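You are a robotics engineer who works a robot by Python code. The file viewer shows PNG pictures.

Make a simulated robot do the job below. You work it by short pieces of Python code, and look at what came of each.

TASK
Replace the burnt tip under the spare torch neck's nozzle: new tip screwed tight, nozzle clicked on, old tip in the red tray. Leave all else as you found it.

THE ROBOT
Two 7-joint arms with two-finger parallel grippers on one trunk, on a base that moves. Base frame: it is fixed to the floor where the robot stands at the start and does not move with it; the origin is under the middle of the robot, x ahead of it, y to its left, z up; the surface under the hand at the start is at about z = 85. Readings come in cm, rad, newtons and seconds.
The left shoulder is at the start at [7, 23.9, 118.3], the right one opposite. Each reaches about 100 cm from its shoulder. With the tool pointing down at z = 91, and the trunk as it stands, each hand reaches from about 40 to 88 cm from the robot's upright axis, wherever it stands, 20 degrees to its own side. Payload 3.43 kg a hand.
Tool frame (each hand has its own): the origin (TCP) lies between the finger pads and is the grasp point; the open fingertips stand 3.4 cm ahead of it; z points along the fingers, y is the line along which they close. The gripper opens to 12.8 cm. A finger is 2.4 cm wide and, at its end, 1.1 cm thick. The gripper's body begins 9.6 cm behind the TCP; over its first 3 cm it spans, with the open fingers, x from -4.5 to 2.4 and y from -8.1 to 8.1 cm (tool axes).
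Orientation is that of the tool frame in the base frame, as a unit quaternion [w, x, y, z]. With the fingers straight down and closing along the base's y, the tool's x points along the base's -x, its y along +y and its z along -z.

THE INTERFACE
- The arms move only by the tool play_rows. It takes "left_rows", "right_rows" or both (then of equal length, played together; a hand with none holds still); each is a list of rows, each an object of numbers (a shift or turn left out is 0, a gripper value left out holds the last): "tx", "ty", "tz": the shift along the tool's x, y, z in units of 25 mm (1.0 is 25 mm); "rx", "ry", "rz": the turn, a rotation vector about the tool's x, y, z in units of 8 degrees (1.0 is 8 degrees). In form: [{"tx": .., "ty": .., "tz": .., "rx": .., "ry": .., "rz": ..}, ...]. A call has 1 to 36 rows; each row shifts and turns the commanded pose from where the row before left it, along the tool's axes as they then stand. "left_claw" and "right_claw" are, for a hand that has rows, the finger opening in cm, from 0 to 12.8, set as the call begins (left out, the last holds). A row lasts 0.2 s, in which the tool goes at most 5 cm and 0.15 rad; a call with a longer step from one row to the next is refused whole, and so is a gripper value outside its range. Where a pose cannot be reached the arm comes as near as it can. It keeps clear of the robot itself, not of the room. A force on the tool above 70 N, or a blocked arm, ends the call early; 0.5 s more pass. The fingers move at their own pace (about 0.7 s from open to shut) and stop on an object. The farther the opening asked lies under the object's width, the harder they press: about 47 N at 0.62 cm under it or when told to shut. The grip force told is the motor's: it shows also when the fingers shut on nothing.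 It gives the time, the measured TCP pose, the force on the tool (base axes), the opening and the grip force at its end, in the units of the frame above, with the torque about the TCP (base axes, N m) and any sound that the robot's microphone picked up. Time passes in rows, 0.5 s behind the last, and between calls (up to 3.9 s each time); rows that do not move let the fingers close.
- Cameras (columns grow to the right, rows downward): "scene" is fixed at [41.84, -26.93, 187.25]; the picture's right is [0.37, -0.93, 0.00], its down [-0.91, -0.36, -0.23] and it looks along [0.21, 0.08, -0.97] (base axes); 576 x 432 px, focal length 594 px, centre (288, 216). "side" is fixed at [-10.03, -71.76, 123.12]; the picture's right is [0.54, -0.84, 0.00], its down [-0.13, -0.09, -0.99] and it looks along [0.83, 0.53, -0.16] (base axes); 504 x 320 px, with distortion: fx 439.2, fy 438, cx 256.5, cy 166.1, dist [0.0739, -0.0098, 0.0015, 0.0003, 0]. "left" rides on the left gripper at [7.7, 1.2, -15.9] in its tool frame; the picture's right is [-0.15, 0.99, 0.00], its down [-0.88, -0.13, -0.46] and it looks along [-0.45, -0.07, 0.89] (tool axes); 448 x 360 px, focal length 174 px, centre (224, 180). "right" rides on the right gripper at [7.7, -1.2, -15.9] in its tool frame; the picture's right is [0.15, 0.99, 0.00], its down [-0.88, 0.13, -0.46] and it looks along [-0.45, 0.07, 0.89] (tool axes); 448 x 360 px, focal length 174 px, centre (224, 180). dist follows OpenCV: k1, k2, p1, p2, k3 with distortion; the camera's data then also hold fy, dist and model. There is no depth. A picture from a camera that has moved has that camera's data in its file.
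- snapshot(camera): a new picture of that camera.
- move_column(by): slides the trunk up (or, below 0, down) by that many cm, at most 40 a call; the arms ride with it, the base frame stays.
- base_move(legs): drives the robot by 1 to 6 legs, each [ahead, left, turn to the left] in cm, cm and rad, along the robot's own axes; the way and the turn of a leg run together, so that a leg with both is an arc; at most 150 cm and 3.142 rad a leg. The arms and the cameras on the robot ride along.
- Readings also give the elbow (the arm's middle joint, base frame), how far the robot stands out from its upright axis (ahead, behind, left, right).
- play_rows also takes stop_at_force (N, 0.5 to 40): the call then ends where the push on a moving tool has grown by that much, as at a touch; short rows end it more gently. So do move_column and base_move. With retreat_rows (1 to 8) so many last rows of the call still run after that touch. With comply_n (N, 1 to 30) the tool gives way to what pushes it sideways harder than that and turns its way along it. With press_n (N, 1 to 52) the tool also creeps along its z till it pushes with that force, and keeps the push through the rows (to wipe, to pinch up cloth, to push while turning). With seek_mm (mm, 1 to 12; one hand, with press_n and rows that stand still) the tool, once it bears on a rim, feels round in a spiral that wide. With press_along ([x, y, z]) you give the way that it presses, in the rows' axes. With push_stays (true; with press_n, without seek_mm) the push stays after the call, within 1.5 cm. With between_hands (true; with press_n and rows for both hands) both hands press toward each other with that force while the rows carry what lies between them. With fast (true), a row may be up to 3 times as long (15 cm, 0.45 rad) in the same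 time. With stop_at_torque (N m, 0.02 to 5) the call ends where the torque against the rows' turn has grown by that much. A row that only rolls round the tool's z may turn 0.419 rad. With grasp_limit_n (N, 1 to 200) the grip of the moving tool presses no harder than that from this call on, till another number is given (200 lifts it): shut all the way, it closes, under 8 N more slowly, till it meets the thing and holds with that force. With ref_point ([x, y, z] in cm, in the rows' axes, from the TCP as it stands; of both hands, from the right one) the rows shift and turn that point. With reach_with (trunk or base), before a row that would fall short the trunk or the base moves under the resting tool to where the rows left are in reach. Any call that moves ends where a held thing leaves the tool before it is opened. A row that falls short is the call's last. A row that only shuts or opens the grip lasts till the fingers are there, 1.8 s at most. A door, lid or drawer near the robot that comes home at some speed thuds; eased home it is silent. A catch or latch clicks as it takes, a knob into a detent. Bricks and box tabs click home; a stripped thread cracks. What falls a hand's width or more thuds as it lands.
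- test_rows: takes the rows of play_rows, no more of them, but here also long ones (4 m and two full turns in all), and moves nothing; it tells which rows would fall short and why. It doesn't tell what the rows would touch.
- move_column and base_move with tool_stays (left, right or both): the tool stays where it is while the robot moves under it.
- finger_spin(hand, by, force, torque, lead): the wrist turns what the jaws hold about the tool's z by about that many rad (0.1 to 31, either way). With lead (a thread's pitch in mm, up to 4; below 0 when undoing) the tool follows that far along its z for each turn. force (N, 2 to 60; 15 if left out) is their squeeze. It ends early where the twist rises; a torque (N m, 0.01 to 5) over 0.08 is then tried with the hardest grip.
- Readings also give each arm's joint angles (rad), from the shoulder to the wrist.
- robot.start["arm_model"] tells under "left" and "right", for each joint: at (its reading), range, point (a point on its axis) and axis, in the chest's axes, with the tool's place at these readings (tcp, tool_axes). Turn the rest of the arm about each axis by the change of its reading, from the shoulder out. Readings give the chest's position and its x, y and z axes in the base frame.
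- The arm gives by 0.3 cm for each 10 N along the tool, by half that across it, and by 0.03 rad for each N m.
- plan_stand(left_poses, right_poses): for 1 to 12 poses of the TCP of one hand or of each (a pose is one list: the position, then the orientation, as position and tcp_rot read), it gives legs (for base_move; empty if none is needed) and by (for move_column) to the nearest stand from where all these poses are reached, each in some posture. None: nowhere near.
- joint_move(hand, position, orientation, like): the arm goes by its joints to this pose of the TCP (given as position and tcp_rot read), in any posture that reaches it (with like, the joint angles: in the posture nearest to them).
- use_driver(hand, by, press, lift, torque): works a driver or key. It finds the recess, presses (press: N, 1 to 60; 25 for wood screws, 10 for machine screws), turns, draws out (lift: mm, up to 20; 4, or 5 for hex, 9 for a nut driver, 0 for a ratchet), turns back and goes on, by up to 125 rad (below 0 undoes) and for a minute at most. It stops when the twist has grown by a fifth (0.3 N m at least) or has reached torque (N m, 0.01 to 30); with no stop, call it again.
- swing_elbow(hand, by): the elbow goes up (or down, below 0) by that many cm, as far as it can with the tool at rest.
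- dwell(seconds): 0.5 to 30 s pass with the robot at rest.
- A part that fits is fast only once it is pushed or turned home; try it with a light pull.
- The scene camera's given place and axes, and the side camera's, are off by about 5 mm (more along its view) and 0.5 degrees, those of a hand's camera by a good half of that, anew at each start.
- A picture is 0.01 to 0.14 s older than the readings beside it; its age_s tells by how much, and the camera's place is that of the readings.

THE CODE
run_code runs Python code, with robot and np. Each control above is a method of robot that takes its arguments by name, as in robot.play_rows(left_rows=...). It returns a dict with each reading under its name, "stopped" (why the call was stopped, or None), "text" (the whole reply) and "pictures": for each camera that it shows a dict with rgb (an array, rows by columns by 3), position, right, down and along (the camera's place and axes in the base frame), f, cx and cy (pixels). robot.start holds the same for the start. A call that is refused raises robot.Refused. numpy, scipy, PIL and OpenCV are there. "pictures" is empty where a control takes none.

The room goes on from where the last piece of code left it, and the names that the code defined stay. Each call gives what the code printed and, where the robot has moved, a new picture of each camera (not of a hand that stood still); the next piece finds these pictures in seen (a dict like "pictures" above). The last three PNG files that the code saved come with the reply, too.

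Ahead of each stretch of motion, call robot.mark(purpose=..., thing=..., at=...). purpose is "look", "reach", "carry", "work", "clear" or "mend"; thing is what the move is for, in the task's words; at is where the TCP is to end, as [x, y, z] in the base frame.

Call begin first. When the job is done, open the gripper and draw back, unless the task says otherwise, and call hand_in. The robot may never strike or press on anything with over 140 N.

Request:
begin()

```text
The code runs in /workdir/runs/start0.
time: 0.0
left_position: [58.3, -1.34, 127.34]
left_tcp_rot: [0.0, 0.0, 1.0, 0.001]
left_wrist_force: [0.0, -0.2, 0.1]
left_moment: [-0.01, 0.01, -0.03]
left_opening: 12.8
left_grip_force: 0.0
left_joint angles: [1.972, 0.138, -1.264, 1.281, -1.264, 2.011, -1.868]
left_elbow: [45.9, 26.82, 135.82]
right_position: [47.92, -54.12, 119.2]
right_tcp_rot: [-0.001, -0.001, 1.0, -0.001]
right_wrist_force: [0.6, -0.3, 0.0]
right_moment: [0.03, 0.01, -0.03]
right_opening: 12.79
right_grip_force: 0.1
right_joint angles: [-0.175, 2.133, 0.295, 1.686, 2.128, -1.583, 0.255]
right_elbow: [14.25, -59.74, 140.9]
trunk travel left (down, up): [-66.3, 27.7]
robot x, y, heading: [0.03, -0.02, 0.002]
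stands out: [63.3, 29.9, 34.6, 68.1]
chest position: [0.39, -0.22, 118.2]
chest axes: [[1.0, 0.0, -0.0036], [0.0, 1.0, 0.0019], [0.0036, -0.0019, 1.0]]
at 0 s; pictures: scene, right, left, side
```

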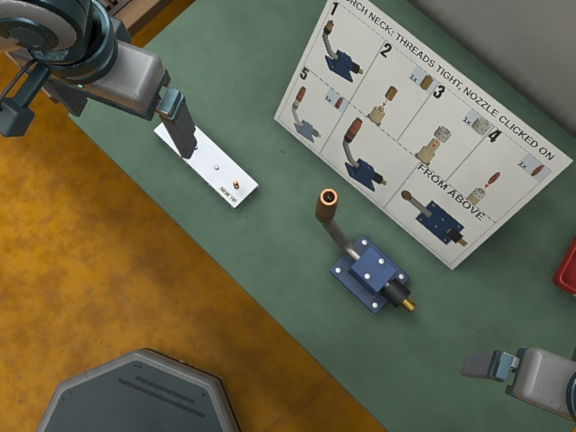

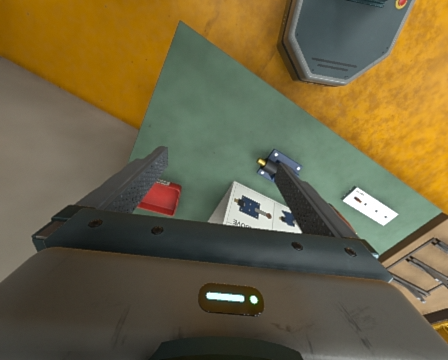

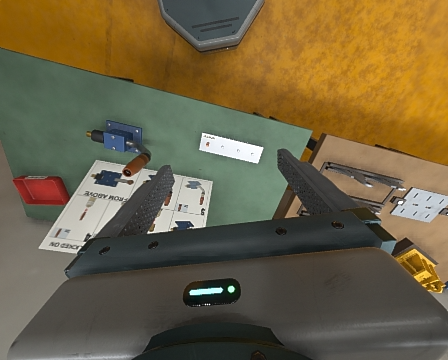

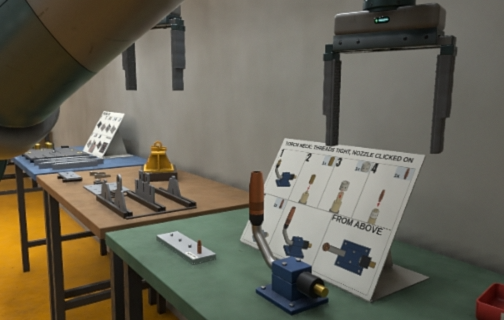

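```python
from PIL import Image
import cv2, os
print(os.getcwd())
print(robot.start.keys())
P=robot.start['pictures']
for k,v in P.items():
    print(k,{a:(b if a!='rgb' else b.shape) for a,b in v.items()})
def crop(p,box,s,name):
    im=Image.fromarray(p['rgb'] if isinstance(p,dict) else p).crop(box)
    im=im.resize((int(im.width*s),int(im.height*s)),Image.BICUBIC); im.save(name)
crop(P['scene'],(260,0,576,280),4,'a.png')
crop(P['side'],(220,120,440,320),5,'b.png')
crop(P['scene'],(140,100,430,330),4,'c.png')
print(robot.start['arm_model'])
```

```text
/workdir/runs/start0
dict_keys(['stopped', 'text', 'time', 'left_position', 'left_tcp_rot', 'left_wrist_force', 'left_moment', 'left_opening', 'left_grip_force', 'left_joint angles', 'left_elbow', 'right_position', 'right_tcp_rot', 'right_wrist_force', 'right_moment', 'right_opening', 'right_grip_force', 'right_joint angles', 'right_elbow', 'trunk travel left (down, up)', 'robot x, y, heading', 'stands out', 'chest position', 'chest axes', 'pictures', 'arm_model'])
scene {'position': array([ 41.84, -26.93, 187.25]), 'right': array([ 0.3672, -0.9301,  0.    ]), 'down': array([-0.9051, -0.3573, -0.2307]), 'along': array([ 0.2146,  0.0847, -0.973 ]), 'f': 593.5, 'cx': 288.0, 'cy': 216.0, 'age_s': 0.028, 'rgb': (432, 576, 3)}
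right {'position': array([ 40.23, -55.31, 135.26]), 'right': array([-0.1473,  0.9891,  0.0012]), 'down': array([0.8813, 0.1308, 0.4542]), 'along': array([ 0.4491,  0.0679, -0.8909]), 'f': 174.1, 'cx': 224.0, 'cy': 180.0, 'age_s': 0.027, 'rgb': (360, 448, 3)}
left {'position': array([ 50.6 ,  -0.28, 143.35]), 'right': array([ 1.485e-01,  9.889e-01, -1.000e-04]), 'down': array([ 0.8813, -0.1324,  0.4538]), 'along': array([ 0.4487, -0.0675, -0.8912]), 'f': 174.1, 'cx': 224.0, 'cy': 180.0, 'age_s': 0.028, 'rgb': (360, 448, 3)}
side {'position': array([-10.03, -71.76, 123.12]), 'right': array([ 0.54  , -0.8417,  0.    ]), 'down': array([-0.1335, -0.0856, -0.9873]), 'along': array([ 0.831 ,  0.5331, -0.1586]), 'f': 439.2, 'cx': 256.5, 'cy': 166.1, 'fy': 438.0, 'dist': array([ 0.0739, -0.0098,  0.0015,  0.0003,  0.    ]), 'model': 'radial', 'age_s': 0.021, 'rgb': (320, 504, 3)}
{'left': {'at': [1.97187, 0.13823, -1.26327, 1.2809, -1.26292, 2.00992, -1.86768], 'range': [[-1.15192, 2.96706], [-0.40143, 2.56563], [-2.56563, 2.56563], [0.03491, 2.51327], [-2.86234, 2.86234], [-2.00713, 2.00713], [-3.00197, 3.00197]], 'point': [[6.58, 16.56, 0.03], [6.58, 24.17, 0.01], [18.28, 25.95, 5.02], [45.58, 27.03, 17.79], [51.25, 19.03, 23.33], [57.24, -0.75, 33.15], [57.28, -0.77, 27.65]], 'axis': [[0.0, -1.0, 0.0019], [-0.3938, 0.0018, 0.9192], [-0.9104, -0.1386, -0.3898], [0.4137, -0.3014, -0.8591], [-0.2618, 0.8644, -0.4293], [0.9563, 0.2923, 0.0053], [-0.0064, 0.0028, 1.0]], 'slides': [False, False, False, False, False, False, False], 'tcp': [57.39, -0.82, 9.55], 'tool_axes': [[-1.0, 0.0002, -0.0064], [0.0003, 1.0, -0.0028], [0.0064, -0.0028, -1.0]]}, 'right': {'at': [-0.17436, 2.13262, 0.29479, 1.68634, 2.12756, -1.58354, 0.25395], 'range': [[-1.15192, 2.96706], [-0.40143, 2.56563], [-2.56563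, 2.56563], [0.03491, 2.51327], [-2.86234, 2.86234], [-2.00713, 2.00713], [-3.00197, 3.00197]], 'point': [[6.57, -16.1, 0.09], [6.57, -23.72, 0.11], [7.74, -34.58, 6.87], [13.67, -59.42, 22.92], [24.76, -59.4, 24.85], [46.91, -53.65, 25.27], [46.94, -53.66, 19.77]], 'axis': [[0.0, -1.0, 0.0019], [-0.9854, 0.0003, 0.17], [0.0906, -0.8453, 0.5265], [-0.1486, 0.5113, 0.8464], [0.9677, 0.2513, 0.018], [0.2513, -0.9679, 0.0046], [0.0062, -0.0031, -1.0]], 'slides': [False, False, False, False, False, False, False], 'tcp': [47.05, -53.72, 1.67], 'tool_axes': [[-1.0, -0.0001, -0.0062], [-0.0001, 1.0, -0.0031], [0.0062, -0.0031, -1.0]]}}
at 0 s; pictures: a.png, b.png, c.png
```

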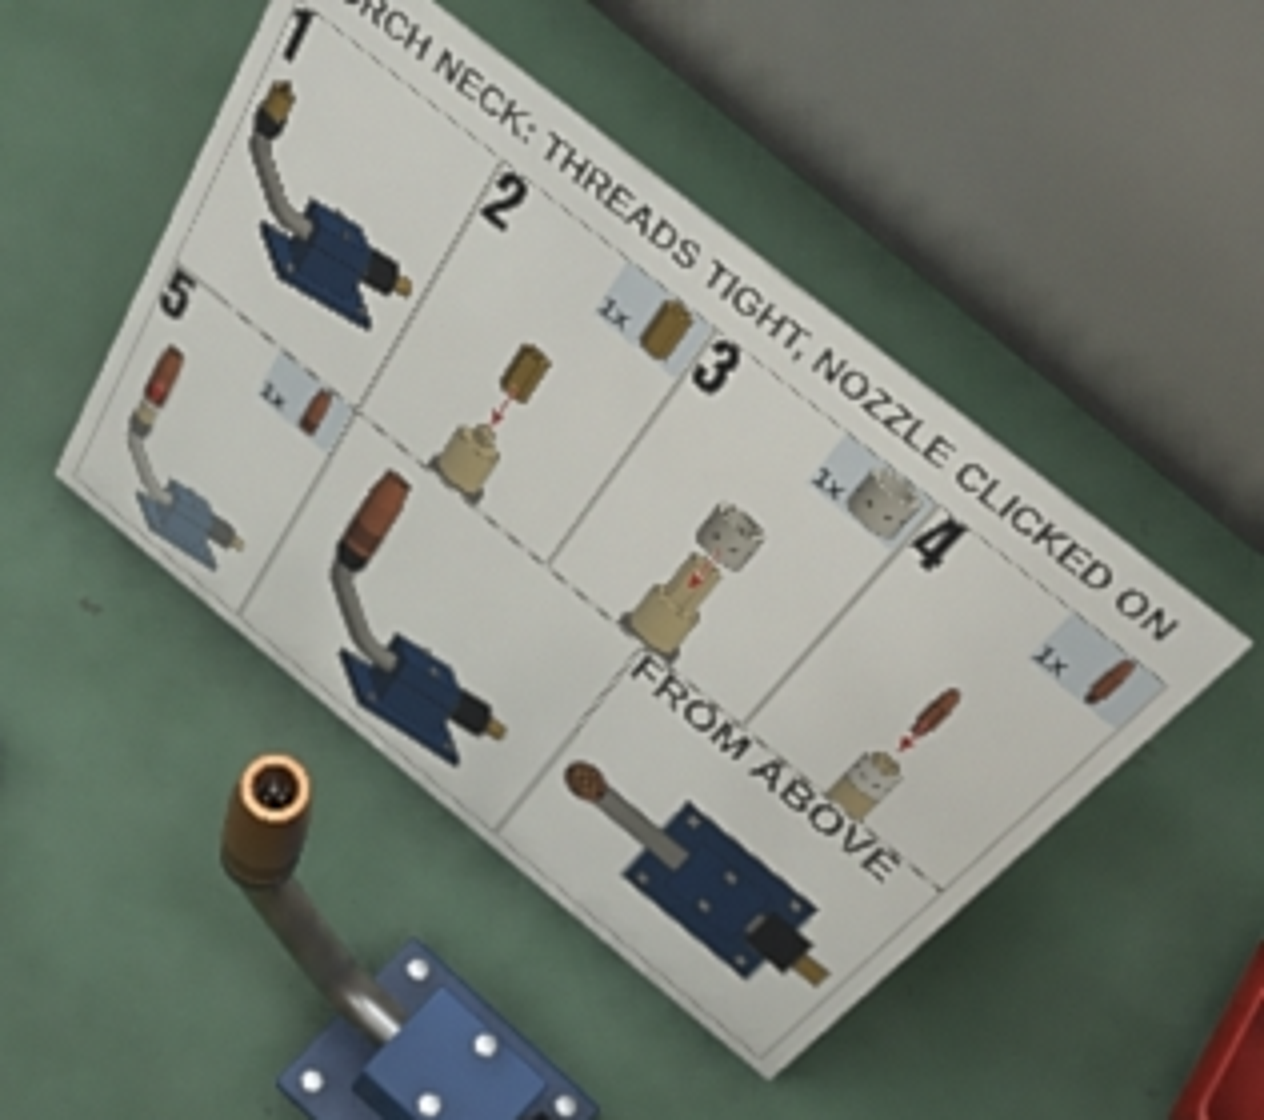

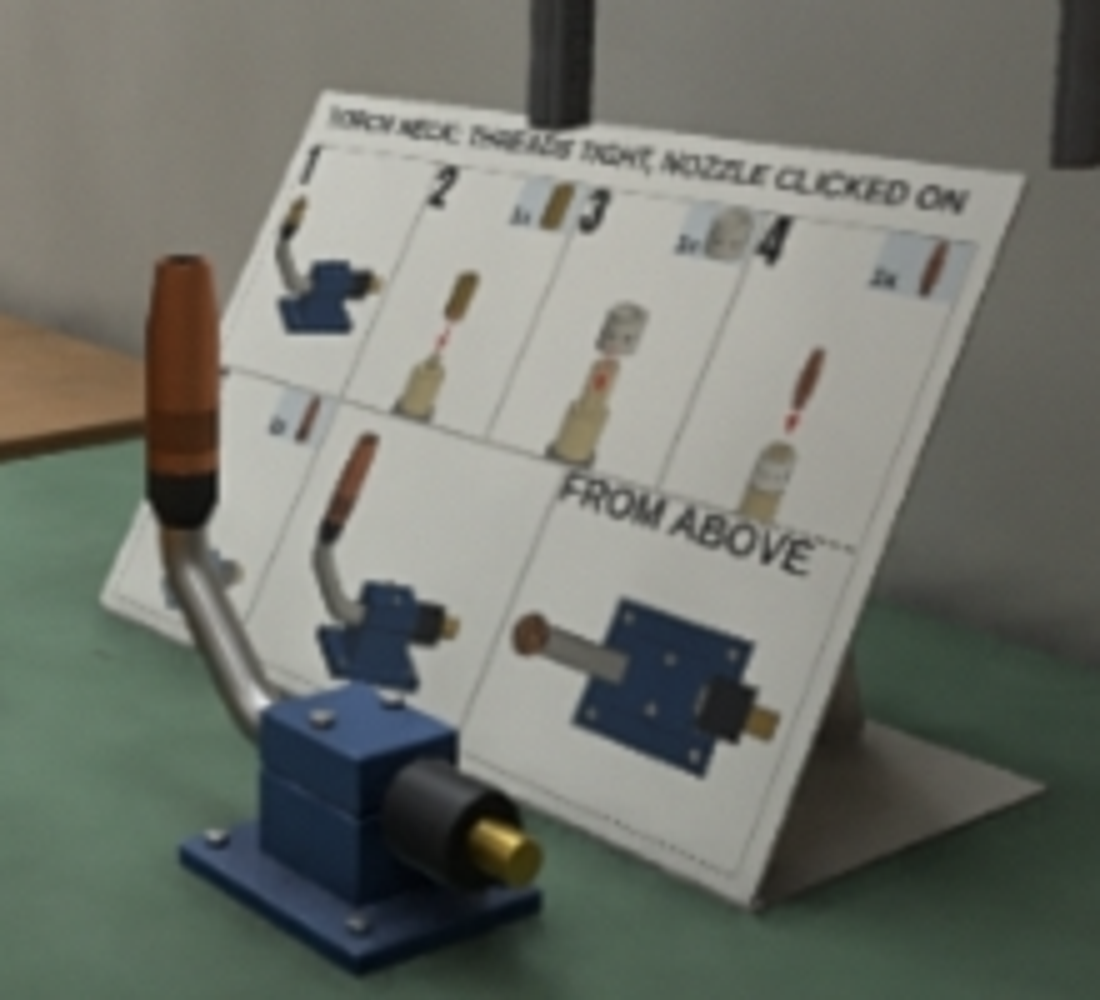

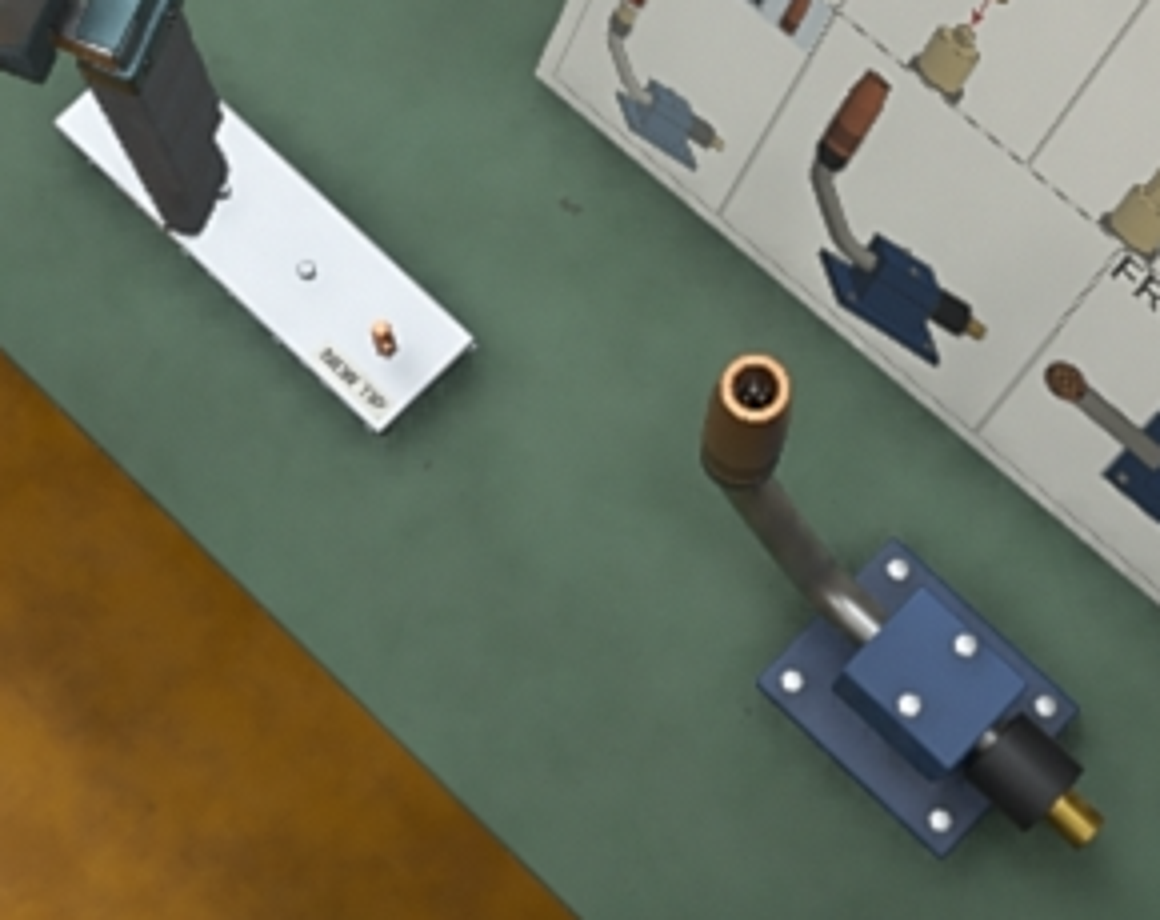

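```python
def snap(cam,n=6):
    ims=[]
    for i in range(n):
        r=robot.snapshot(camera=cam); p=r['pictures'][cam]; ims.append(p['rgb'].astype(float))
    p=dict(p); p['rgb']=np.clip(np.mean(ims,0)+.5,0,255).astype(np.uint8); return p
S0={c:snap(c) for c in ['scene','side','left','right']}
crop(S0['left'],(0,100,290,260),5,'a.png')
crop(S0['right'],(120,130,420,240),5,'b.png')
crop(S0['side'],(140,150,340,320),6,'c.png')
```

```text
at 0 s; pictures: a.png, b.png, c.png
```

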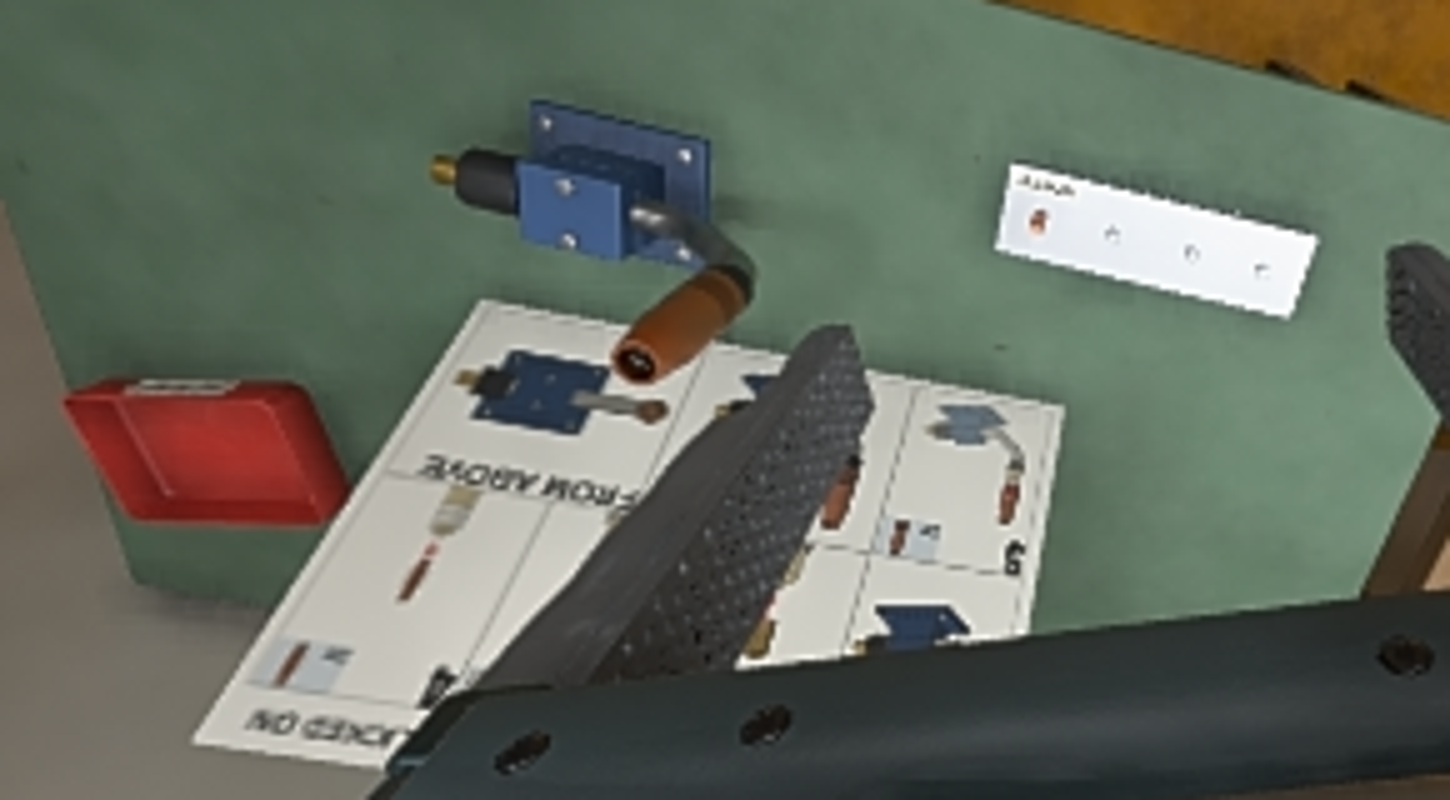

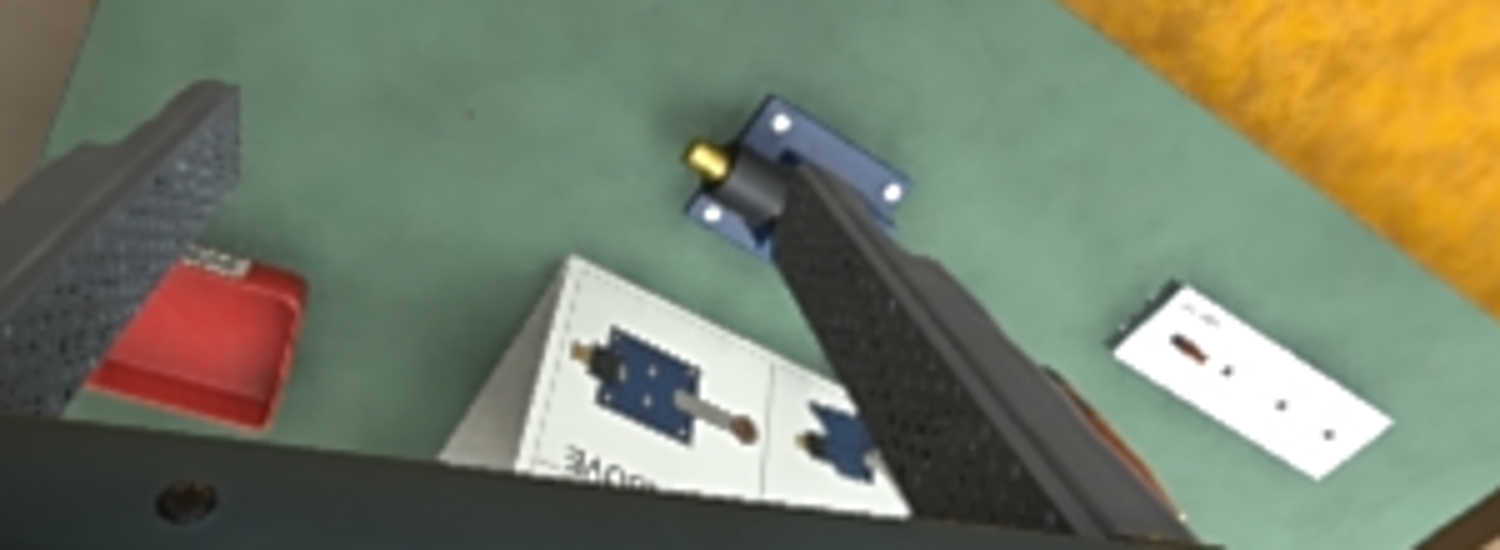

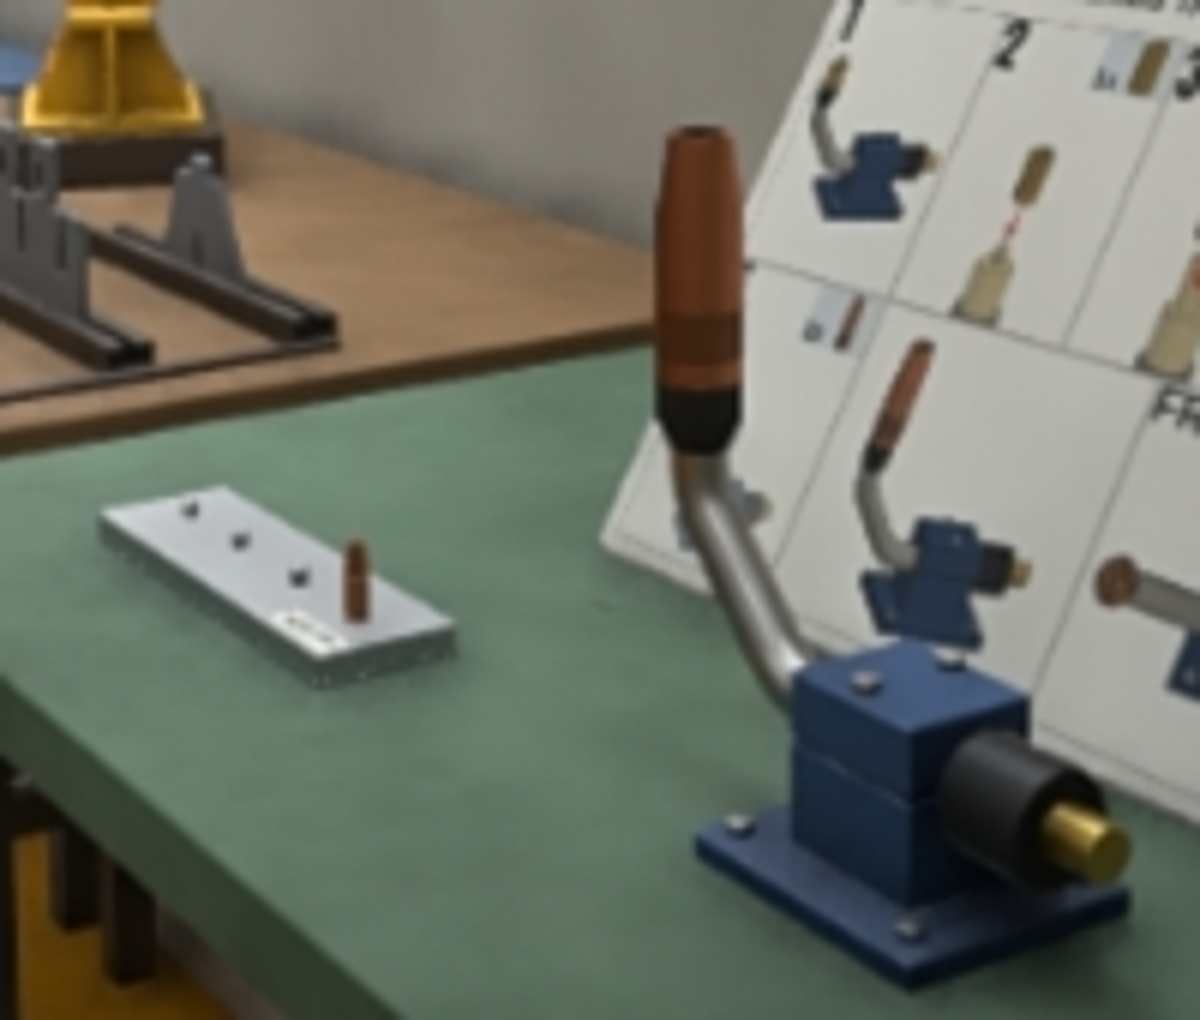

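```python
from scipy.spatial.transform import Rotation as Rot
from scipy.optimize import least_squares
def camR(p): 
    M=np.array([p['right'],p['down'],p['along']]).T
    U,_,V=np.linalg.svd(M); return U@V
def proj(p,X):
    X=np.atleast_2d(X).astype(float)
    c=(X-p['position'])@camR(p)
    x=c[:,0]/c[:,2]; y=c[:,1]/c[:,2]
    if 'dist' in p:
        k1,k2,p1,p2,k3=p['dist']; r2=x*x+y*y; k=1+k1*r2+k2*r2*r2+k3*r2**3
        x,y=x*k+2*p1*x*y+p2*(r2+2*x*x), y*k+p1*(r2+2*y*y)+2*p2*x*y
    return np.squeeze(np.c_[p['f']*x+p['cx'],p.get('fy',p['f'])*y+p['cy']])
def ray(p,uv):
    x=(uv[0]-p['cx'])/p['f']; y=(uv[1]-p['cy'])/p.get('fy',p['f'])
    if 'dist' in p:
        x,y=cv2.undistortPoints(np.array([[[x,y]]]),np.eye(3),np.array(p['dist']))[0,0]
    d=camR(p)@np.array([x,y,1]); return d/np.linalg.norm(d)
def onz(p,uv,z):
    d=ray(p,uv); return p['position']+d*(z-p['position'][2])/d[2]
def tri(obs):
    A=np.zeros((3,3)); b=np.zeros(3)
    for p,uv in obs:
        d=ray(p,uv); M=np.eye(3)-np.outer(d,d); A+=M; b+=M@p['position']
    X=np.linalg.solve(A,b)
    r=least_squares(lambda X:np.concatenate([proj(p,X)-uv for p,uv in obs]),X)
    return r.x, r.fun
np.set_printoptions(precision=2,suppress=True,linewidth=160)
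sc=lambda x,y:(140+x/4,100+y/4)
sa=lambda x,y:(260+x/4,y/4)
sd=lambda x,y:(140+x/6,150+y/6)
sb=lambda x,y:(220+x/5,120+y/5)
lf=lambda x,y:(x/5,100+y/5)
rt=lambda x,y:(120+x/5,130+y/5)
F={
's_nl':dict(scene=sc(791,680),side=sd(739,823),left=lf(685,156),right=rt(892,192)),
's_nr':dict(scene=sc(939,820),side=sd(908,926),left=lf(545,123),right=rt(781,123)),
's_fl':dict(scene=sc(897,568),left=lf(683,253)),
's_fr':dict(scene=sc(1045,706),right=rt(712,214)),
't_n':dict(scene=sc(909,705),side=sd(866,680),left=lf(565,186)),
't_f':dict(scene=sc(965,644),side=sd(951,657),left=lf(569,242)),
'noz':dict(scene=sc(755,387),side=sd(699,132),left=lf(635,361)),
'p_nr':dict(scene=sc(379,431),side=sd(317,659),left=lf(1012,162),right=rt(1184,285)),
'p_fr':dict(scene=sc(473,340),side=sd(457,622),left=lf(995,249),right=rt(1112,353)),
'p_nl':dict(scene=sc(54,123),side=sd(99,513),left=lf(1319,236),right=rt(1394,421)),
'p_fl':dict(side=sd(224,486),left=lf(1291,319),right=rt(1319,480)),
'peg1':dict(scene=sc(307,269),side=sd(299,574),left=lf(1112,234),right=rt(1228,371)),
'c_br':dict(scene=sa(772,1079),side=sb(752,908),left=lf(481,299),right=rt(572,255)),
'c_bl':dict(scene=sa(55,472),side=sb(100,600),left=lf(1065,406)),
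'c_tr':dict(scene=sa(1253,643),side=sb(1026,176),left=lf(192,742)),
'newtop':dict(scene=sc(381,329),side=sd(356,541),left=lf(1038,227),right=rt(1204,359)),
}
for k,v in F.items():
    X,r=tri([(S0[c],np.array(uv)) for c,uv in v.items()]); print(k,X,r)
```

```text
s_nl [ 58.09 -29.57  86.58] [-0.33  1.47 -0.    0.32  0.3   1.24  0.19  1.76]
s_nr [ 54.8  -37.46  86.64] [-0.19  1.65  0.06  0.26  0.46  1.18  0.48  1.86]
s_fl [ 64.39 -32.09  86.72] [-0.3   0.89  0.33  1.76]
s_fr [ 61.39 -40.07  85.47] [-0.47  0.43 -0.68  0.94]
t_n [ 58.03 -34.17  92.44] [-0.16  0.92 -0.15 -0.05  0.37  1.6 ]
t_f [ 61.23 -35.43  92.4 ] [-0.09  0.73 -0.22  0.03  0.26  1.44]
noz [ 63.83 -24.3  107.77] [-0.17  1.14 -0.32  0.14  0.42  2.02]
p_nr [61.65 -8.92 86.61] [-0.99  1.67  0.32  0.26  0.2   1.49 -0.4   1.84]
p_fr [ 67.06 -11.23  86.76] [-0.58  1.17  0.1   0.43  0.08  1.3  -0.08  1.46]
p_nl [69.42 10.22 86.91] [-1.39  1.35  0.14 -0.19 -0.24  1.55 -1.2   1.2 ]
p_fl [74.58  7.98 87.04] [-0.55  0.08 -0.36  0.32 -0.16  0.23]
peg1 [67.2  -3.22 87.15] [-0.9   1.6   0.39  0.41  0.3   1.58 -0.28  1.76]
c_br [ 65.62 -48.03  85.6 ] [-0.37  1.23  0.07  0.25  0.3   1.35  0.16  1.39]
c_bl [80.17 -8.89 85.92] [-0.6   0.72  0.27  0.23 -0.01  1.85]
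c_tr [ 79.62 -53.15 111.45] [-0.12  0.56 -0.2   0.55  0.09  1.58]
newtop [65.24 -7.82 89.79] [-0.94  1.45  0.21  0.96 -0.37  1.56  0.12  2.27]
at 0 s; pictures: none, as the robot has not moved
```

```python
def corr(p,d):
    q=dict(p); R0=camR(p); R=R0@Rot.from_rotvec(d[3:6]).as_matrix()
    q['position']=p['position']+R0@d[:3]; q['right'],q['down'],q['along']=R.T; return q
cams=['scene','side','left','right']
sig={'scene':np.array([.35,.35,.6,.006,.006,.006]),'side':np.array([.35,.35,.6,.006,.006,.006]),
     'left':np.array([.2,.2,.3,.004,.004,.004]),'right':np.array([.2,.2,.3,.004,.004,.004])}
OBS=[(k,c,S0[c],np.array(uv),0.35) for k,v in F.items() for c,uv in v.items()]
def BA(OBS,known={},verbose=True):
    names=sorted({o[0] for o in OBS})
    X0=[]
    for n in names:
        ob=[(o[2],o[3]) for o in OBS if o[0]==n]
        X0.append(known[n][0] if n in known else tri(ob)[0])
    def res(x):
        D={c:x[6*i:6*i+6]*sig[c] for i,c in enumerate(cams)}
        X=dict(zip(names,x[24:].reshape(-1,3)))
        r=[(proj(corr(p,D[c]),X[n])-uv)/s for n,c,p,uv,s in OBS]
        r+=[(X[n]-v[0])/v[1] for n,v in known.items()]
        return np.concatenate(r+[x[:24]])
    r=least_squares(res,np.r_[np.zeros(24),np.ravel(X0)],loss='soft_l1',f_scale=2)
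    x=r.x; D={c:x[6*i:6*i+6]*sig[c] for i,c in enumerate(cams)}
    X=dict(zip(names,x[24:].reshape(-1,3)))
    cov=np.linalg.inv(r.jac.T@r.jac); sd_=np.sqrt(np.diag(cov))[24:].reshape(-1,3)
    if verbose:
        for i,c in enumerate(cams): print(c,x[6*i:6*i+6])
        for n,s in zip(names,sd_): print(n,X[n],s)
        print('rms',np.sqrt(np.mean(r.fun[:2*len(OBS)]**2)))
    return D,X
D,X=BA(OBS)
C0={c:corr(S0[c],D[c]) for c in cams}
# nozzle size
for nm,uv in dict(top=sd(699,132),bot=sd(699,383),blackbot=sd(699,452),L=sd(655,280),R=sd(744,280),taper=sd(699,205),band0=sd(699,312),band1=sd(699,360)).items():
    p=C0['side']; d=ray(p,uv); n=X['noz']-p['position']; n[2]=0
    print(nm,p['position']+d*(n@n)/(d@n))
for nm,uv in dict(top=sd(356,540),bot=sd(356,620),L=sd(343,595),R=sd(370,595),flat=sd(356,575)).items():
    p=C0['side']; d=ray(p,uv); n=X['newtop']-p['position']; n[2]=0
    print('tip',nm,p['position']+d*(n@n)/(d@n))
print('tray',tri([(C0['left'],np.array(lf(298,384))),(C0['right'],np.array(rt(303,273)))]))
for uv in [lf(67,398),lf(265,402),lf(327,522),lf(130,518)]: print(onz(C0['left'],uv,88.5))
for uv in [rt(300,312),rt(268,428)]: print(onz(C0['right'],uv,88.5))
print('card tl',tri([(C0['side'],np.array(sb(323,90))),(C0['scene'],np.array((335.,-21)))]))
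crop(S0['scene'],(500,200,576,320),6,'a.png')
crop(S0['side'],(420,250,504,320),8,'b.png')
# rectify card
a=X['c_bl'];b=X['c_br'];c=X['c_tr']
W,H=1400,1000
u,v=np.meshgrid(np.linspace(0,1,W),np.linspace(1,0,H))
Pts=a+u[...,None]*(b-a)+v[...,None]*(c-b)
m=proj(C0['scene'],Pts.reshape(-1,3)).reshape(H,W,2).astype(np.float32)-.5
Image.fromarray(cv2.remap(S0['scene']['rgb'],m[...,0],m[...,1],cv2.INTER_LANCZOS4)).save('c.png')
```

```text
scene [ 0.84  0.68 -0.63 -0.71 -0.69 -0.56]
side [-0.05  0.63 -0.64 -0.17 -0.13 -0.15]
left [-0.14  0.08 -0.07 -0.26 -0.29  0.01]
right [ 0.81  0.55  0.21  0.21 -0.75  0.2 ]
c_bl [79.69 -8.95 85.69] [0.34 0.25 0.47]
c_br [ 65.27 -48.2   85.42] [0.26 0.23 0.41]
c_tr [ 79.33 -53.32 111.32] [0.28 0.24 0.31]
newtop [64.87 -7.91 89.57] [0.26 0.23 0.41]
noz [ 63.5  -24.45 107.55] [0.22 0.18 0.3 ]
p_fl [74.73  8.14 86.63] [0.35 0.33 0.48]
p_fr [ 66.67 -11.33  86.55] [0.27 0.23 0.42]
p_nl [69.03 10.21 86.63] [0.3  0.32 0.47]
p_nr [61.27 -9.02 86.38] [0.25 0.23 0.41]
peg1 [66.81 -3.29 86.92] [0.28 0.25 0.43]
s_fl [ 63.94 -32.25  86.5 ] [0.26 0.22 0.48]
s_fr [ 60.71 -40.2   86.36] [0.25 0.21 0.49]
s_nl [ 57.73 -29.73  86.38] [0.23 0.2  0.39]
s_nr [ 54.45 -37.64  86.44] [0.23 0.21 0.38]
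t_f [ 60.82 -35.63  92.16] [0.23 0.2  0.36]
t_n [ 57.63 -34.36  92.2 ] [0.22 0.2  0.36]
rms 0.5031246962775973
top [ 63.52 -24.48 107.54]
bot [ 63.52 -24.48  98.77]
blackbot [ 63.52 -24.48  96.32]
L [ 62.71 -23.22 102.4 ]
R [ 64.35 -25.77 102.4 ]
taper [ 63.52 -24.48 105.02]
band0 [ 63.52 -24.48 101.28]
band1 [ 63.52 -24.48  99.59]
tip top [64.86 -7.9  89.76]
tip bot [64.83 -7.86 86.55]
tip L [64.52 -7.5  87.58]
tip R [65.19 -8.28 87.52]
tip flat [64.85 -7.89 88.36]
tray (array([ 69.55, -65.38,  84.88]), array([ 0.03, -0.27, -0.08,  0.23]))
[ 67.06 -78.25  88.5 ]
[ 69.44 -64.56  88.5 ]
[ 79.64 -65.96  88.5 ]
[ 77.07 -80.61  88.5 ]
[ 70.19 -64.71  88.5 ]
[ 79.64 -66.55  88.5 ]
card tl (array([ 93.39, -13.84, 111.43]), array([-1.48,  0.27,  0.78, -0.15]))
at 0 s; pictures: a.png, b.png, c.png
```

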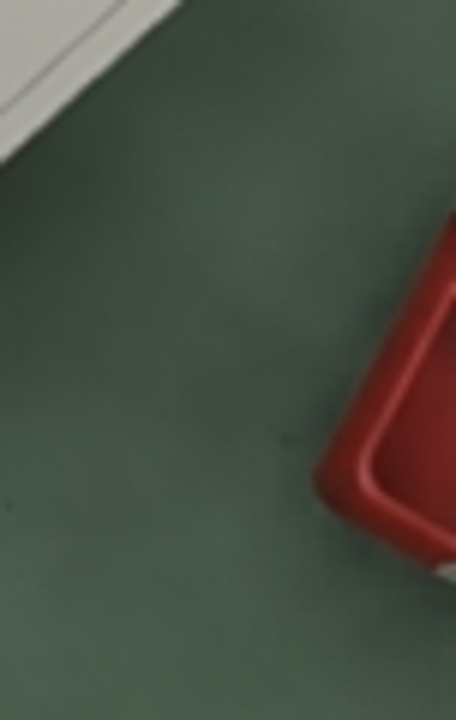

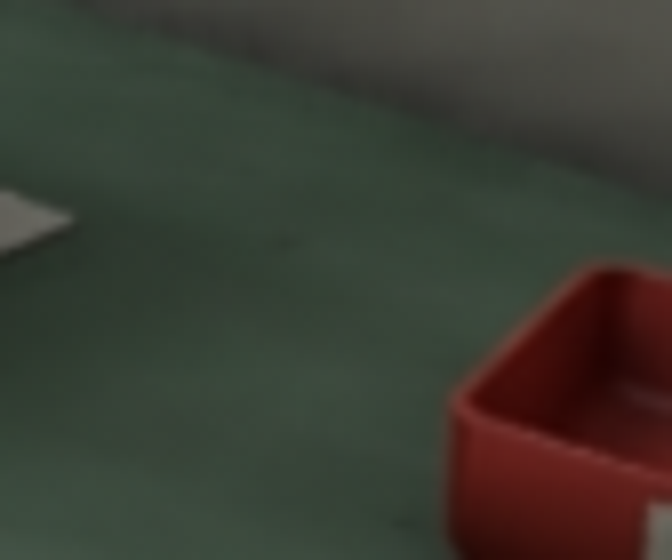

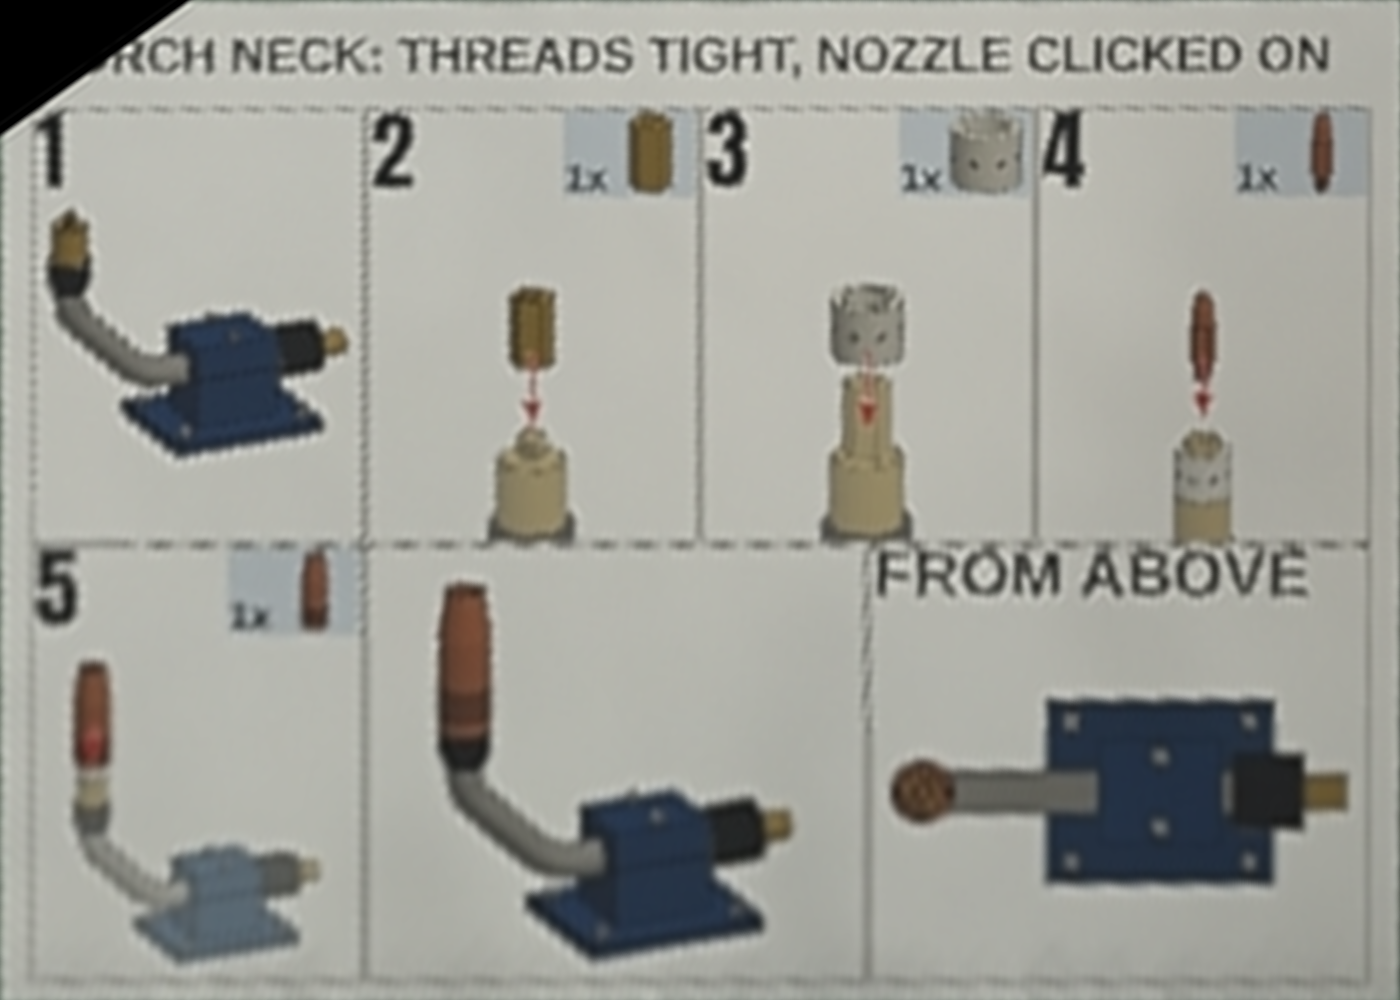

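```python
ST=dict(robot.start)
def upd(r):
    global ST
    ST.update({k:v for k,v in r.items() if k not in('pictures',)}); return r
def q2R(q): return Rot.from_quat([q[1],q[2],q[3],q[0]])
def R2q(R): q=R.as_quat(); return [q[3],q[0],q[1],q[2]]
def pose(h): return np.array(ST[h+'_position'],float), q2R(ST[h+'_tcp_rot'])
RD=q2R([0,0,1,0])
def ori(yaw,tilt=0): return Rot.from_euler('z',yaw,degrees=True)*RD*Rot.from_euler('y',-tilt,degrees=True)
from scipy.spatial.transform import Slerp
def rows_from(poses):
    rows=[]
    for (p0,R0),(p1,R1) in zip(poses[:-1],poses[1:]):
        t=R0.inv().apply(p1-p0)/2.5; r=(R0.inv()*R1).as_rotvec()/np.radians(8)
        rows.append(dict(zip(['tx','ty','tz','rx','ry','rz'],map(float,np.r_[t,r]))))
    return rows
def plan(start,wps,n=None,v=3.0,w=0.11,blend=0.10):
    W=[start]+[(np.array(p,float),R) for p,R in wps]
    L=[max(np.linalg.norm(b[0]-a[0])/v,(a[1].inv()*b[1]).magnitude()/w,1e-3) for a,b in zip(W[:-1],W[1:])]
    s=np.r_[0,np.cumsum(L)]; T=s[-1]; s/=T
    if n is None: n=int(min(36,max(2,np.ceil(T*1.25)+1)))
    sl=Slerp(s,Rot.concatenate([w_[1] for w_ in W])); Pp=np.array([w_[0] for w_ in W])
    k=(np.arange(n)+.5)/n; vel=np.minimum(1,np.minimum(k,1-k)/0.2); u=np.r_[0,np.cumsum(vel)]; u/=u[-1]
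    out=[]
    for x in u:
        h=min(blend,x,1-x) if len(W)>2 else 0
        xs=np.clip(np.linspace(x-h,x+h,15),0,1)
        out.append((np.array([np.interp(xs,s,Pp[:,i]).mean() for i in range(3)]),sl(xs).mean()))
    return out
def brief(r,hs=('left','right')):
    print('stopped:',r['stopped'],'t',r.get('time'))
    for h in hs:
        p,R=pose(h); print(h,p,'z',np.round(R.apply([0,0,1]),4).tolist(),'yaw',round(np.degrees(np.arctan2(-R.apply([0,1,0])[0],R.apply([0,1,0])[1])),1),'F',ST[h+'_wrist_force'],'M',ST[h+'_moment'],'open',ST[h+'_opening'],'grip',ST[h+'_grip_force'],'q',ST[h+'_joint angles'])
def go(h,wps,claw=None,n=None,v=3.0,w=0.11,blend=.1,hold=0,**kw):
    rows=rows_from(plan(pose(h),wps,n,v,w,blend))+[{}]*hold
    a={h+'_rows':rows}
    if claw is not None: a[h+'_claw']=claw
    return upd(robot.play_rows(**a,**kw))
def test(h,wps):
    r=robot.test_rows(**{h+'_rows':rows_from([pose(h)]+[(np.array(p,float),R) for p,R in wps])}); print(r['text'])
AM=robot.start['arm_model']
def fk(h,q):
    m=AM[h]; R=Rot.identity(); t=np.zeros(3); pts=[]
    for a,p,dq in zip(m['axis'],m['point'],np.array(q)-m['at']):
        p=np.array(p); pts.append(R.apply(p)+t); Rj=Rot.from_rotvec(np.array(a)*dq); t=t+R.apply(p-Rj.apply(p)); R=R*Rj
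    C=Rot.from_matrix(np.array(ST['chest axes']).T); c=np.array(ST['chest position'])
    return c+C.apply(R.apply(m['tcp'])+t), C*R*Rot.from_matrix(np.array(m['tool_axes']).T), c+C.apply(pts)
N=np.array([63.5,-24.45])
for tilt in (0,20,25):
    R=ori(-40,tilt); g=np.r_[N,102.8]
    print(tilt); test('left',[(g-9*R.apply([0,0,1]),R),(g,R),(g+[0,0,11],R),([56,18,115],ori(-10,tilt))])
print('right')
test('right',[(np.r_[N,116],ori(0)),(np.r_[N,108],ori(0)),(np.r_[N,116],ori(0)),([62,-60,112],ori(-20)),([72.5,-71,94],ori(-30,20)),([62,-60,112],ori(-20)),(np.r_[N,114],ori(0)),([64.9,-7.9,110],ori(0)),([64.9,-7.9,90.5],ori(0))])
print(tri([(C0['side'],np.array((420+455/8,250+405/8))),(C0['scene'],np.array((500+366/6,200+478/6))),(C0['left'],np.array(lf(265,402)))]))
print(robot.start['left_position'],robot.start['left_tcp_rot'])
```

```text
0
left hand would fall short: row 1, 2, 3 (row 1: joint 2 at its end (1 is at the shoulder); short by 2.0 cm and 0.052 rad; another posture of the arm reaches the last pose; with reach_with the robot looks for a place from which the rows are in reach)
20
every row is in reach
25
every row is in reach
right
right hand would fall short: row 8, 9 (row 8: joint 1, 2 at its end (1 is at the shoulder); short by 11.8 cm and 0.0 rad; another posture of the arm reaches the last pose; with reach_with the robot looks for a place from which the rows are in reach)
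(array([ 69.63, -64.76,  88.5 ]), array([ 0.37, -0.04, -0.59,  0.08, -0.22,  0.56]))
[58.3, -1.34, 127.34] [0.0, 0.0, 1.0, 0.001]
at 0 s; pictures: scene, side
```

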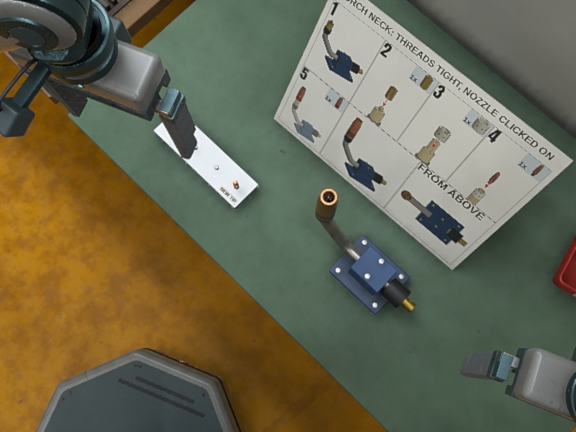

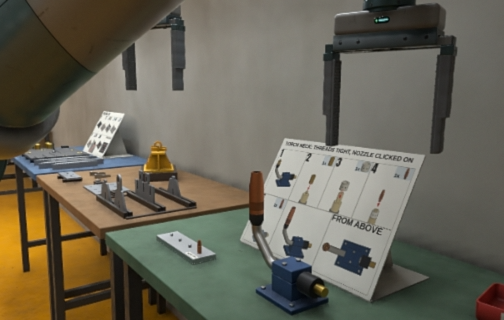

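```python
T=np.array([64.9,-7.9])
def seq(dz=0,tray=True,yaw=0,tt=20):
    w=[(np.r_[N,116],ori(0)),(np.r_[N,108],ori(0)),(np.r_[N,114],ori(0))]
    if tray: w+=[([62,-60,110],ori(-20,tt/2)),([72.5,-71,94],ori(-30,tt)),([60,-55,112],ori(-20,tt/2))]
    w+=[([58,-24,114],ori(yaw)),(np.r_[T,105],ori(yaw)),(np.r_[T,90.5],ori(yaw)),(np.r_[T,108],ori(yaw)),(np.r_[N,112],ori(yaw)),(np.r_[N,108],ori(yaw))]
    return [(np.array(p)-[0,0,dz],R) for p,R in w]
for dz in (-8,0,8,15,22):
    for tray,tt in ((False,0),(True,20),(True,35)):
        print(dz,tray,tt,end=': '); test('right',seq(dz,tray,0,tt))
for h in ('left','right'):
    p,R,pts=fk(h,ST[h+'_joint angles']); print(h,p,pts)
def ik(h,p,R,q0,dz=0,fix=None):
    rg=np.array(AM[h]['range'])
    def f(q):
        a,B,_=fk(h,q); return np.r_[a+[0,0,dz]-p,30*(B*R.inv()).as_rotvec(),0.05*(q-q0)]
    r=least_squares(f,np.clip(q0,rg[:,0]+1e-3,rg[:,1]-1e-3),bounds=(rg[:,0],rg[:,1])); return r.x,np.linalg.norm(r.fun[:6])
q=np.array(ST['right_joint angles'])
for p,R in seq():
    q,e=ik('right',p,R,q); print(p,q,round(e,2),fk('right',q)[2][3])
```

```text
-8 False 0: right hand would fall short: row 5, 6, 7, 8 (row 5: joint 1, 2 at its end (1 is at the shoulder); short by 12.9 cm and 0.0 rad; another posture of the arm reaches the last pose; with reach_with the robot looks for a place from which the rows are in reach)
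-8 True 20: right hand would fall short: row 8, 9, 10, 11 (row 8: joint 1, 2 at its end (1 is at the shoulder); short by 12.4 cm and 0.0 rad; another posture of the arm reaches the last pose; with reach_with the robot looks for a place from which the rows are in reach)
-8 True 35: right hand would fall short: row 8, 9, 10, 11 (row 8: joint 1, 2 at its end (1 is at the shoulder); short by 12.4 cm and 0.0 rad; another posture of the arm reaches the last pose; with reach_with the robot looks for a place from which the rows are in reach)
0 False 0: right hand would fall short: row 5, 6, 7, 8 (row 5: joint 1, 2 at its end (1 is at the shoulder); short by 11.2 cm and 0.0 rad; another posture of the arm reaches the last pose; with reach_with the robot looks for a place from which the rows are in reach)
0 True 20: right hand would fall short: row 8, 9, 10, 11 (row 8: joint 1, 2 at its end (1 is at the shoulder); short by 11.0 cm and 0.0 rad; another posture of the arm reaches the last pose; with reach_with the robot looks for a place from which the rows are in reach)
0 True 35: right hand would fall short: row 8, 9, 10, 11 (row 8: joint 1, 2 at its end (1 is at the shoulder); short by 11.0 cm and 0.0 rad; another posture of the arm reaches the last pose; with reach_with the robot looks for a place from which the rows are in reach)
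8 False 0: right hand would fall short: row 5, 6, 7, 8 (row 5: joint 1, 2 at its end (1 is at the shoulder); short by 11.7 cm and 0.0 rad; another posture of the arm reaches the last pose; with reach_with the robot looks for a place from which the rows are in reach)
8 True 20: right hand would fall short: row 5, 8, 9, 10, 11 (row 5: joint 1 at its end (1 is at the shoulder); short by 3.8 cm and 0.035 rad; another posture of the arm reaches the last pose; with reach_with the robot looks for a place from which the rows are in reach)
8 True 35: right hand would fall short: row 5, 8, 9, 10, 11 (row 5: joint 1 at its end (1 is at the shoulder); short by 0.6 cm and 0.0 rad; another posture of the arm reaches the last pose; with reach_with the robot looks for a place from which the rows are in reach)
15 False 0: right hand would fall short: row 5, 6, 7, 8 (row 5: joint 1, 2 at its end (1 is at the shoulder); short by 13.6 cm and 0.0 rad; another posture of the arm reaches the last pose; with reach_with the robot looks for a place from which the rows are in reach)
15 True 20: right hand would fall short: row 5, 6, 8, 9, 10, 11 (row 5: joint 1 at its end (1 is at the shoulder); short by 8.4 cm and 0.105 rad; another posture of the arm reaches the last pose; with reach_with the robot looks for a place from which the rows are in reach)
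15 True 35: right hand would fall short: row 5, 6, 8, 9, 10, 11 (row 5: joint 1 at its end (1 is at the shoulder); short by 5.7 cm and 0.087 rad; another posture of the arm reaches the last pose; with reach_with the robot looks for a place from which the rows are in reach)
22 False 0: right hand would fall short: row 2, 3, 5, 6, 7, 8, 9 (row 2: joint 1, 2 at its end (1 is at the shoulder); short by 5.4 cm and 0.0 rad; another posture of the arm reaches the last pose; with reach_with the robot looks for a place from which the rows are in reach)
22 True 20: right hand would fall short: row 2, 3, 5, 6, 8, 9, 10, 11, 12 (row 2: joint 1, 2 at its end (1 is at the shoulder); short by 5.4 cm and 0.0 rad; another posture of the arm reaches the last pose; with reach_with the robot looks for a place from which the rows are in reach)
22 True 35: right hand would fall short: row 2, 3, 5, 6, 8, 9, 10, 11, 12 (row 2: joint 1, 2 at its end (1 is at the shoulder); short by 5.4 cm and 0.0 rad; another posture of the arm reaches the last pose; with reach_with the robot looks for a place from which the rows are in reach)
left [ 57.83  -1.03 127.52] [[  6.97  16.34 118.24]
 [  6.97  23.95 118.23]
 [ 18.69  25.72 123.21]
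 [ 46.03  26.77 135.88]
 [ 51.72  18.75 141.38]
 [ 57.75  -1.06 151.12]
 [ 57.77  -1.05 145.62]]
right [ 47.47 -53.93 119.6 ] [[  6.96 -16.32 118.24]
 [  6.96 -23.94 118.24]
 [  8.16 -34.81 124.98]
 [ 14.16 -59.67 140.97]
 [ 25.26 -59.66 142.85]
 [ 47.41 -53.91 143.2 ]
 [ 47.42 -53.91 137.7 ]]
[ 63.5  -24.45 116.  ] [-0.87  2.57  0.99  1.51  2.15 -1.47  0.73] 0.0 [ 36.68 -44.99 141.03]
[ 63.5  -24.45 108.  ] [-0.96  2.54  0.95  1.61  2.07 -1.34  0.79] 0.0 [ 38.17 -45.94 137.91]
[ 63.5  -24.45 114.  ] [-0.89  2.56  0.98  1.54  2.13 -1.44  0.75] 0.0 [ 37.03 -45.32 140.24]
[ 62 -60 110] [-0.8   2.06  0.8   1.37  1.83 -1.42  0.51] 0.0 [ 24.42 -60.69 132.02]
[ 72.5 -71.   94. ] [-1.15  2.4   0.16  0.83  2.62 -0.77  0.13] 0.0 [ 37.38 -52.58 128.24]
[ 60 -55 112] [-0.46  2.55 -0.11  1.54  2.56 -0.92  0.26] 0.0 [ 25.5  -48.19 148.47]
[ 58 -24 114] [-0.71  2.57  0.78  1.75  2.24 -1.29  0.78] 0.0 [ 32.85 -45.35 145.02]
[ 64.9  -7.9 105. ] [-1.15  2.57  1.25  1.76  1.89 -1.28  1.1 ] 7.78 [ 41.74 -44.67 132.59]
[64.9 -7.9 90.5] [-1.15  2.57  0.94  1.87  1.8  -0.92  1.13] 10.97 [ 41.88 -45.06 131.67]
[ 64.9  -7.9 108. ] [-1.15  2.57  1.32  1.73  1.9  -1.35  1.1 ] 7.6 [ 41.69 -44.62 132.79]
[ 63.5  -24.45 112.  ] [-1.09  2.48  1.28  1.57  1.94 -1.59  0.85] 0.0 [ 39.1  -47.79 133.85]
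[ 63.5  -24.45 108.  ] [-1.14  2.47  1.26  1.61  1.9  -1.53  0.87] 0.0 [ 39.54 -48.3  132.05]
at 0 s; pictures: scene, side
```

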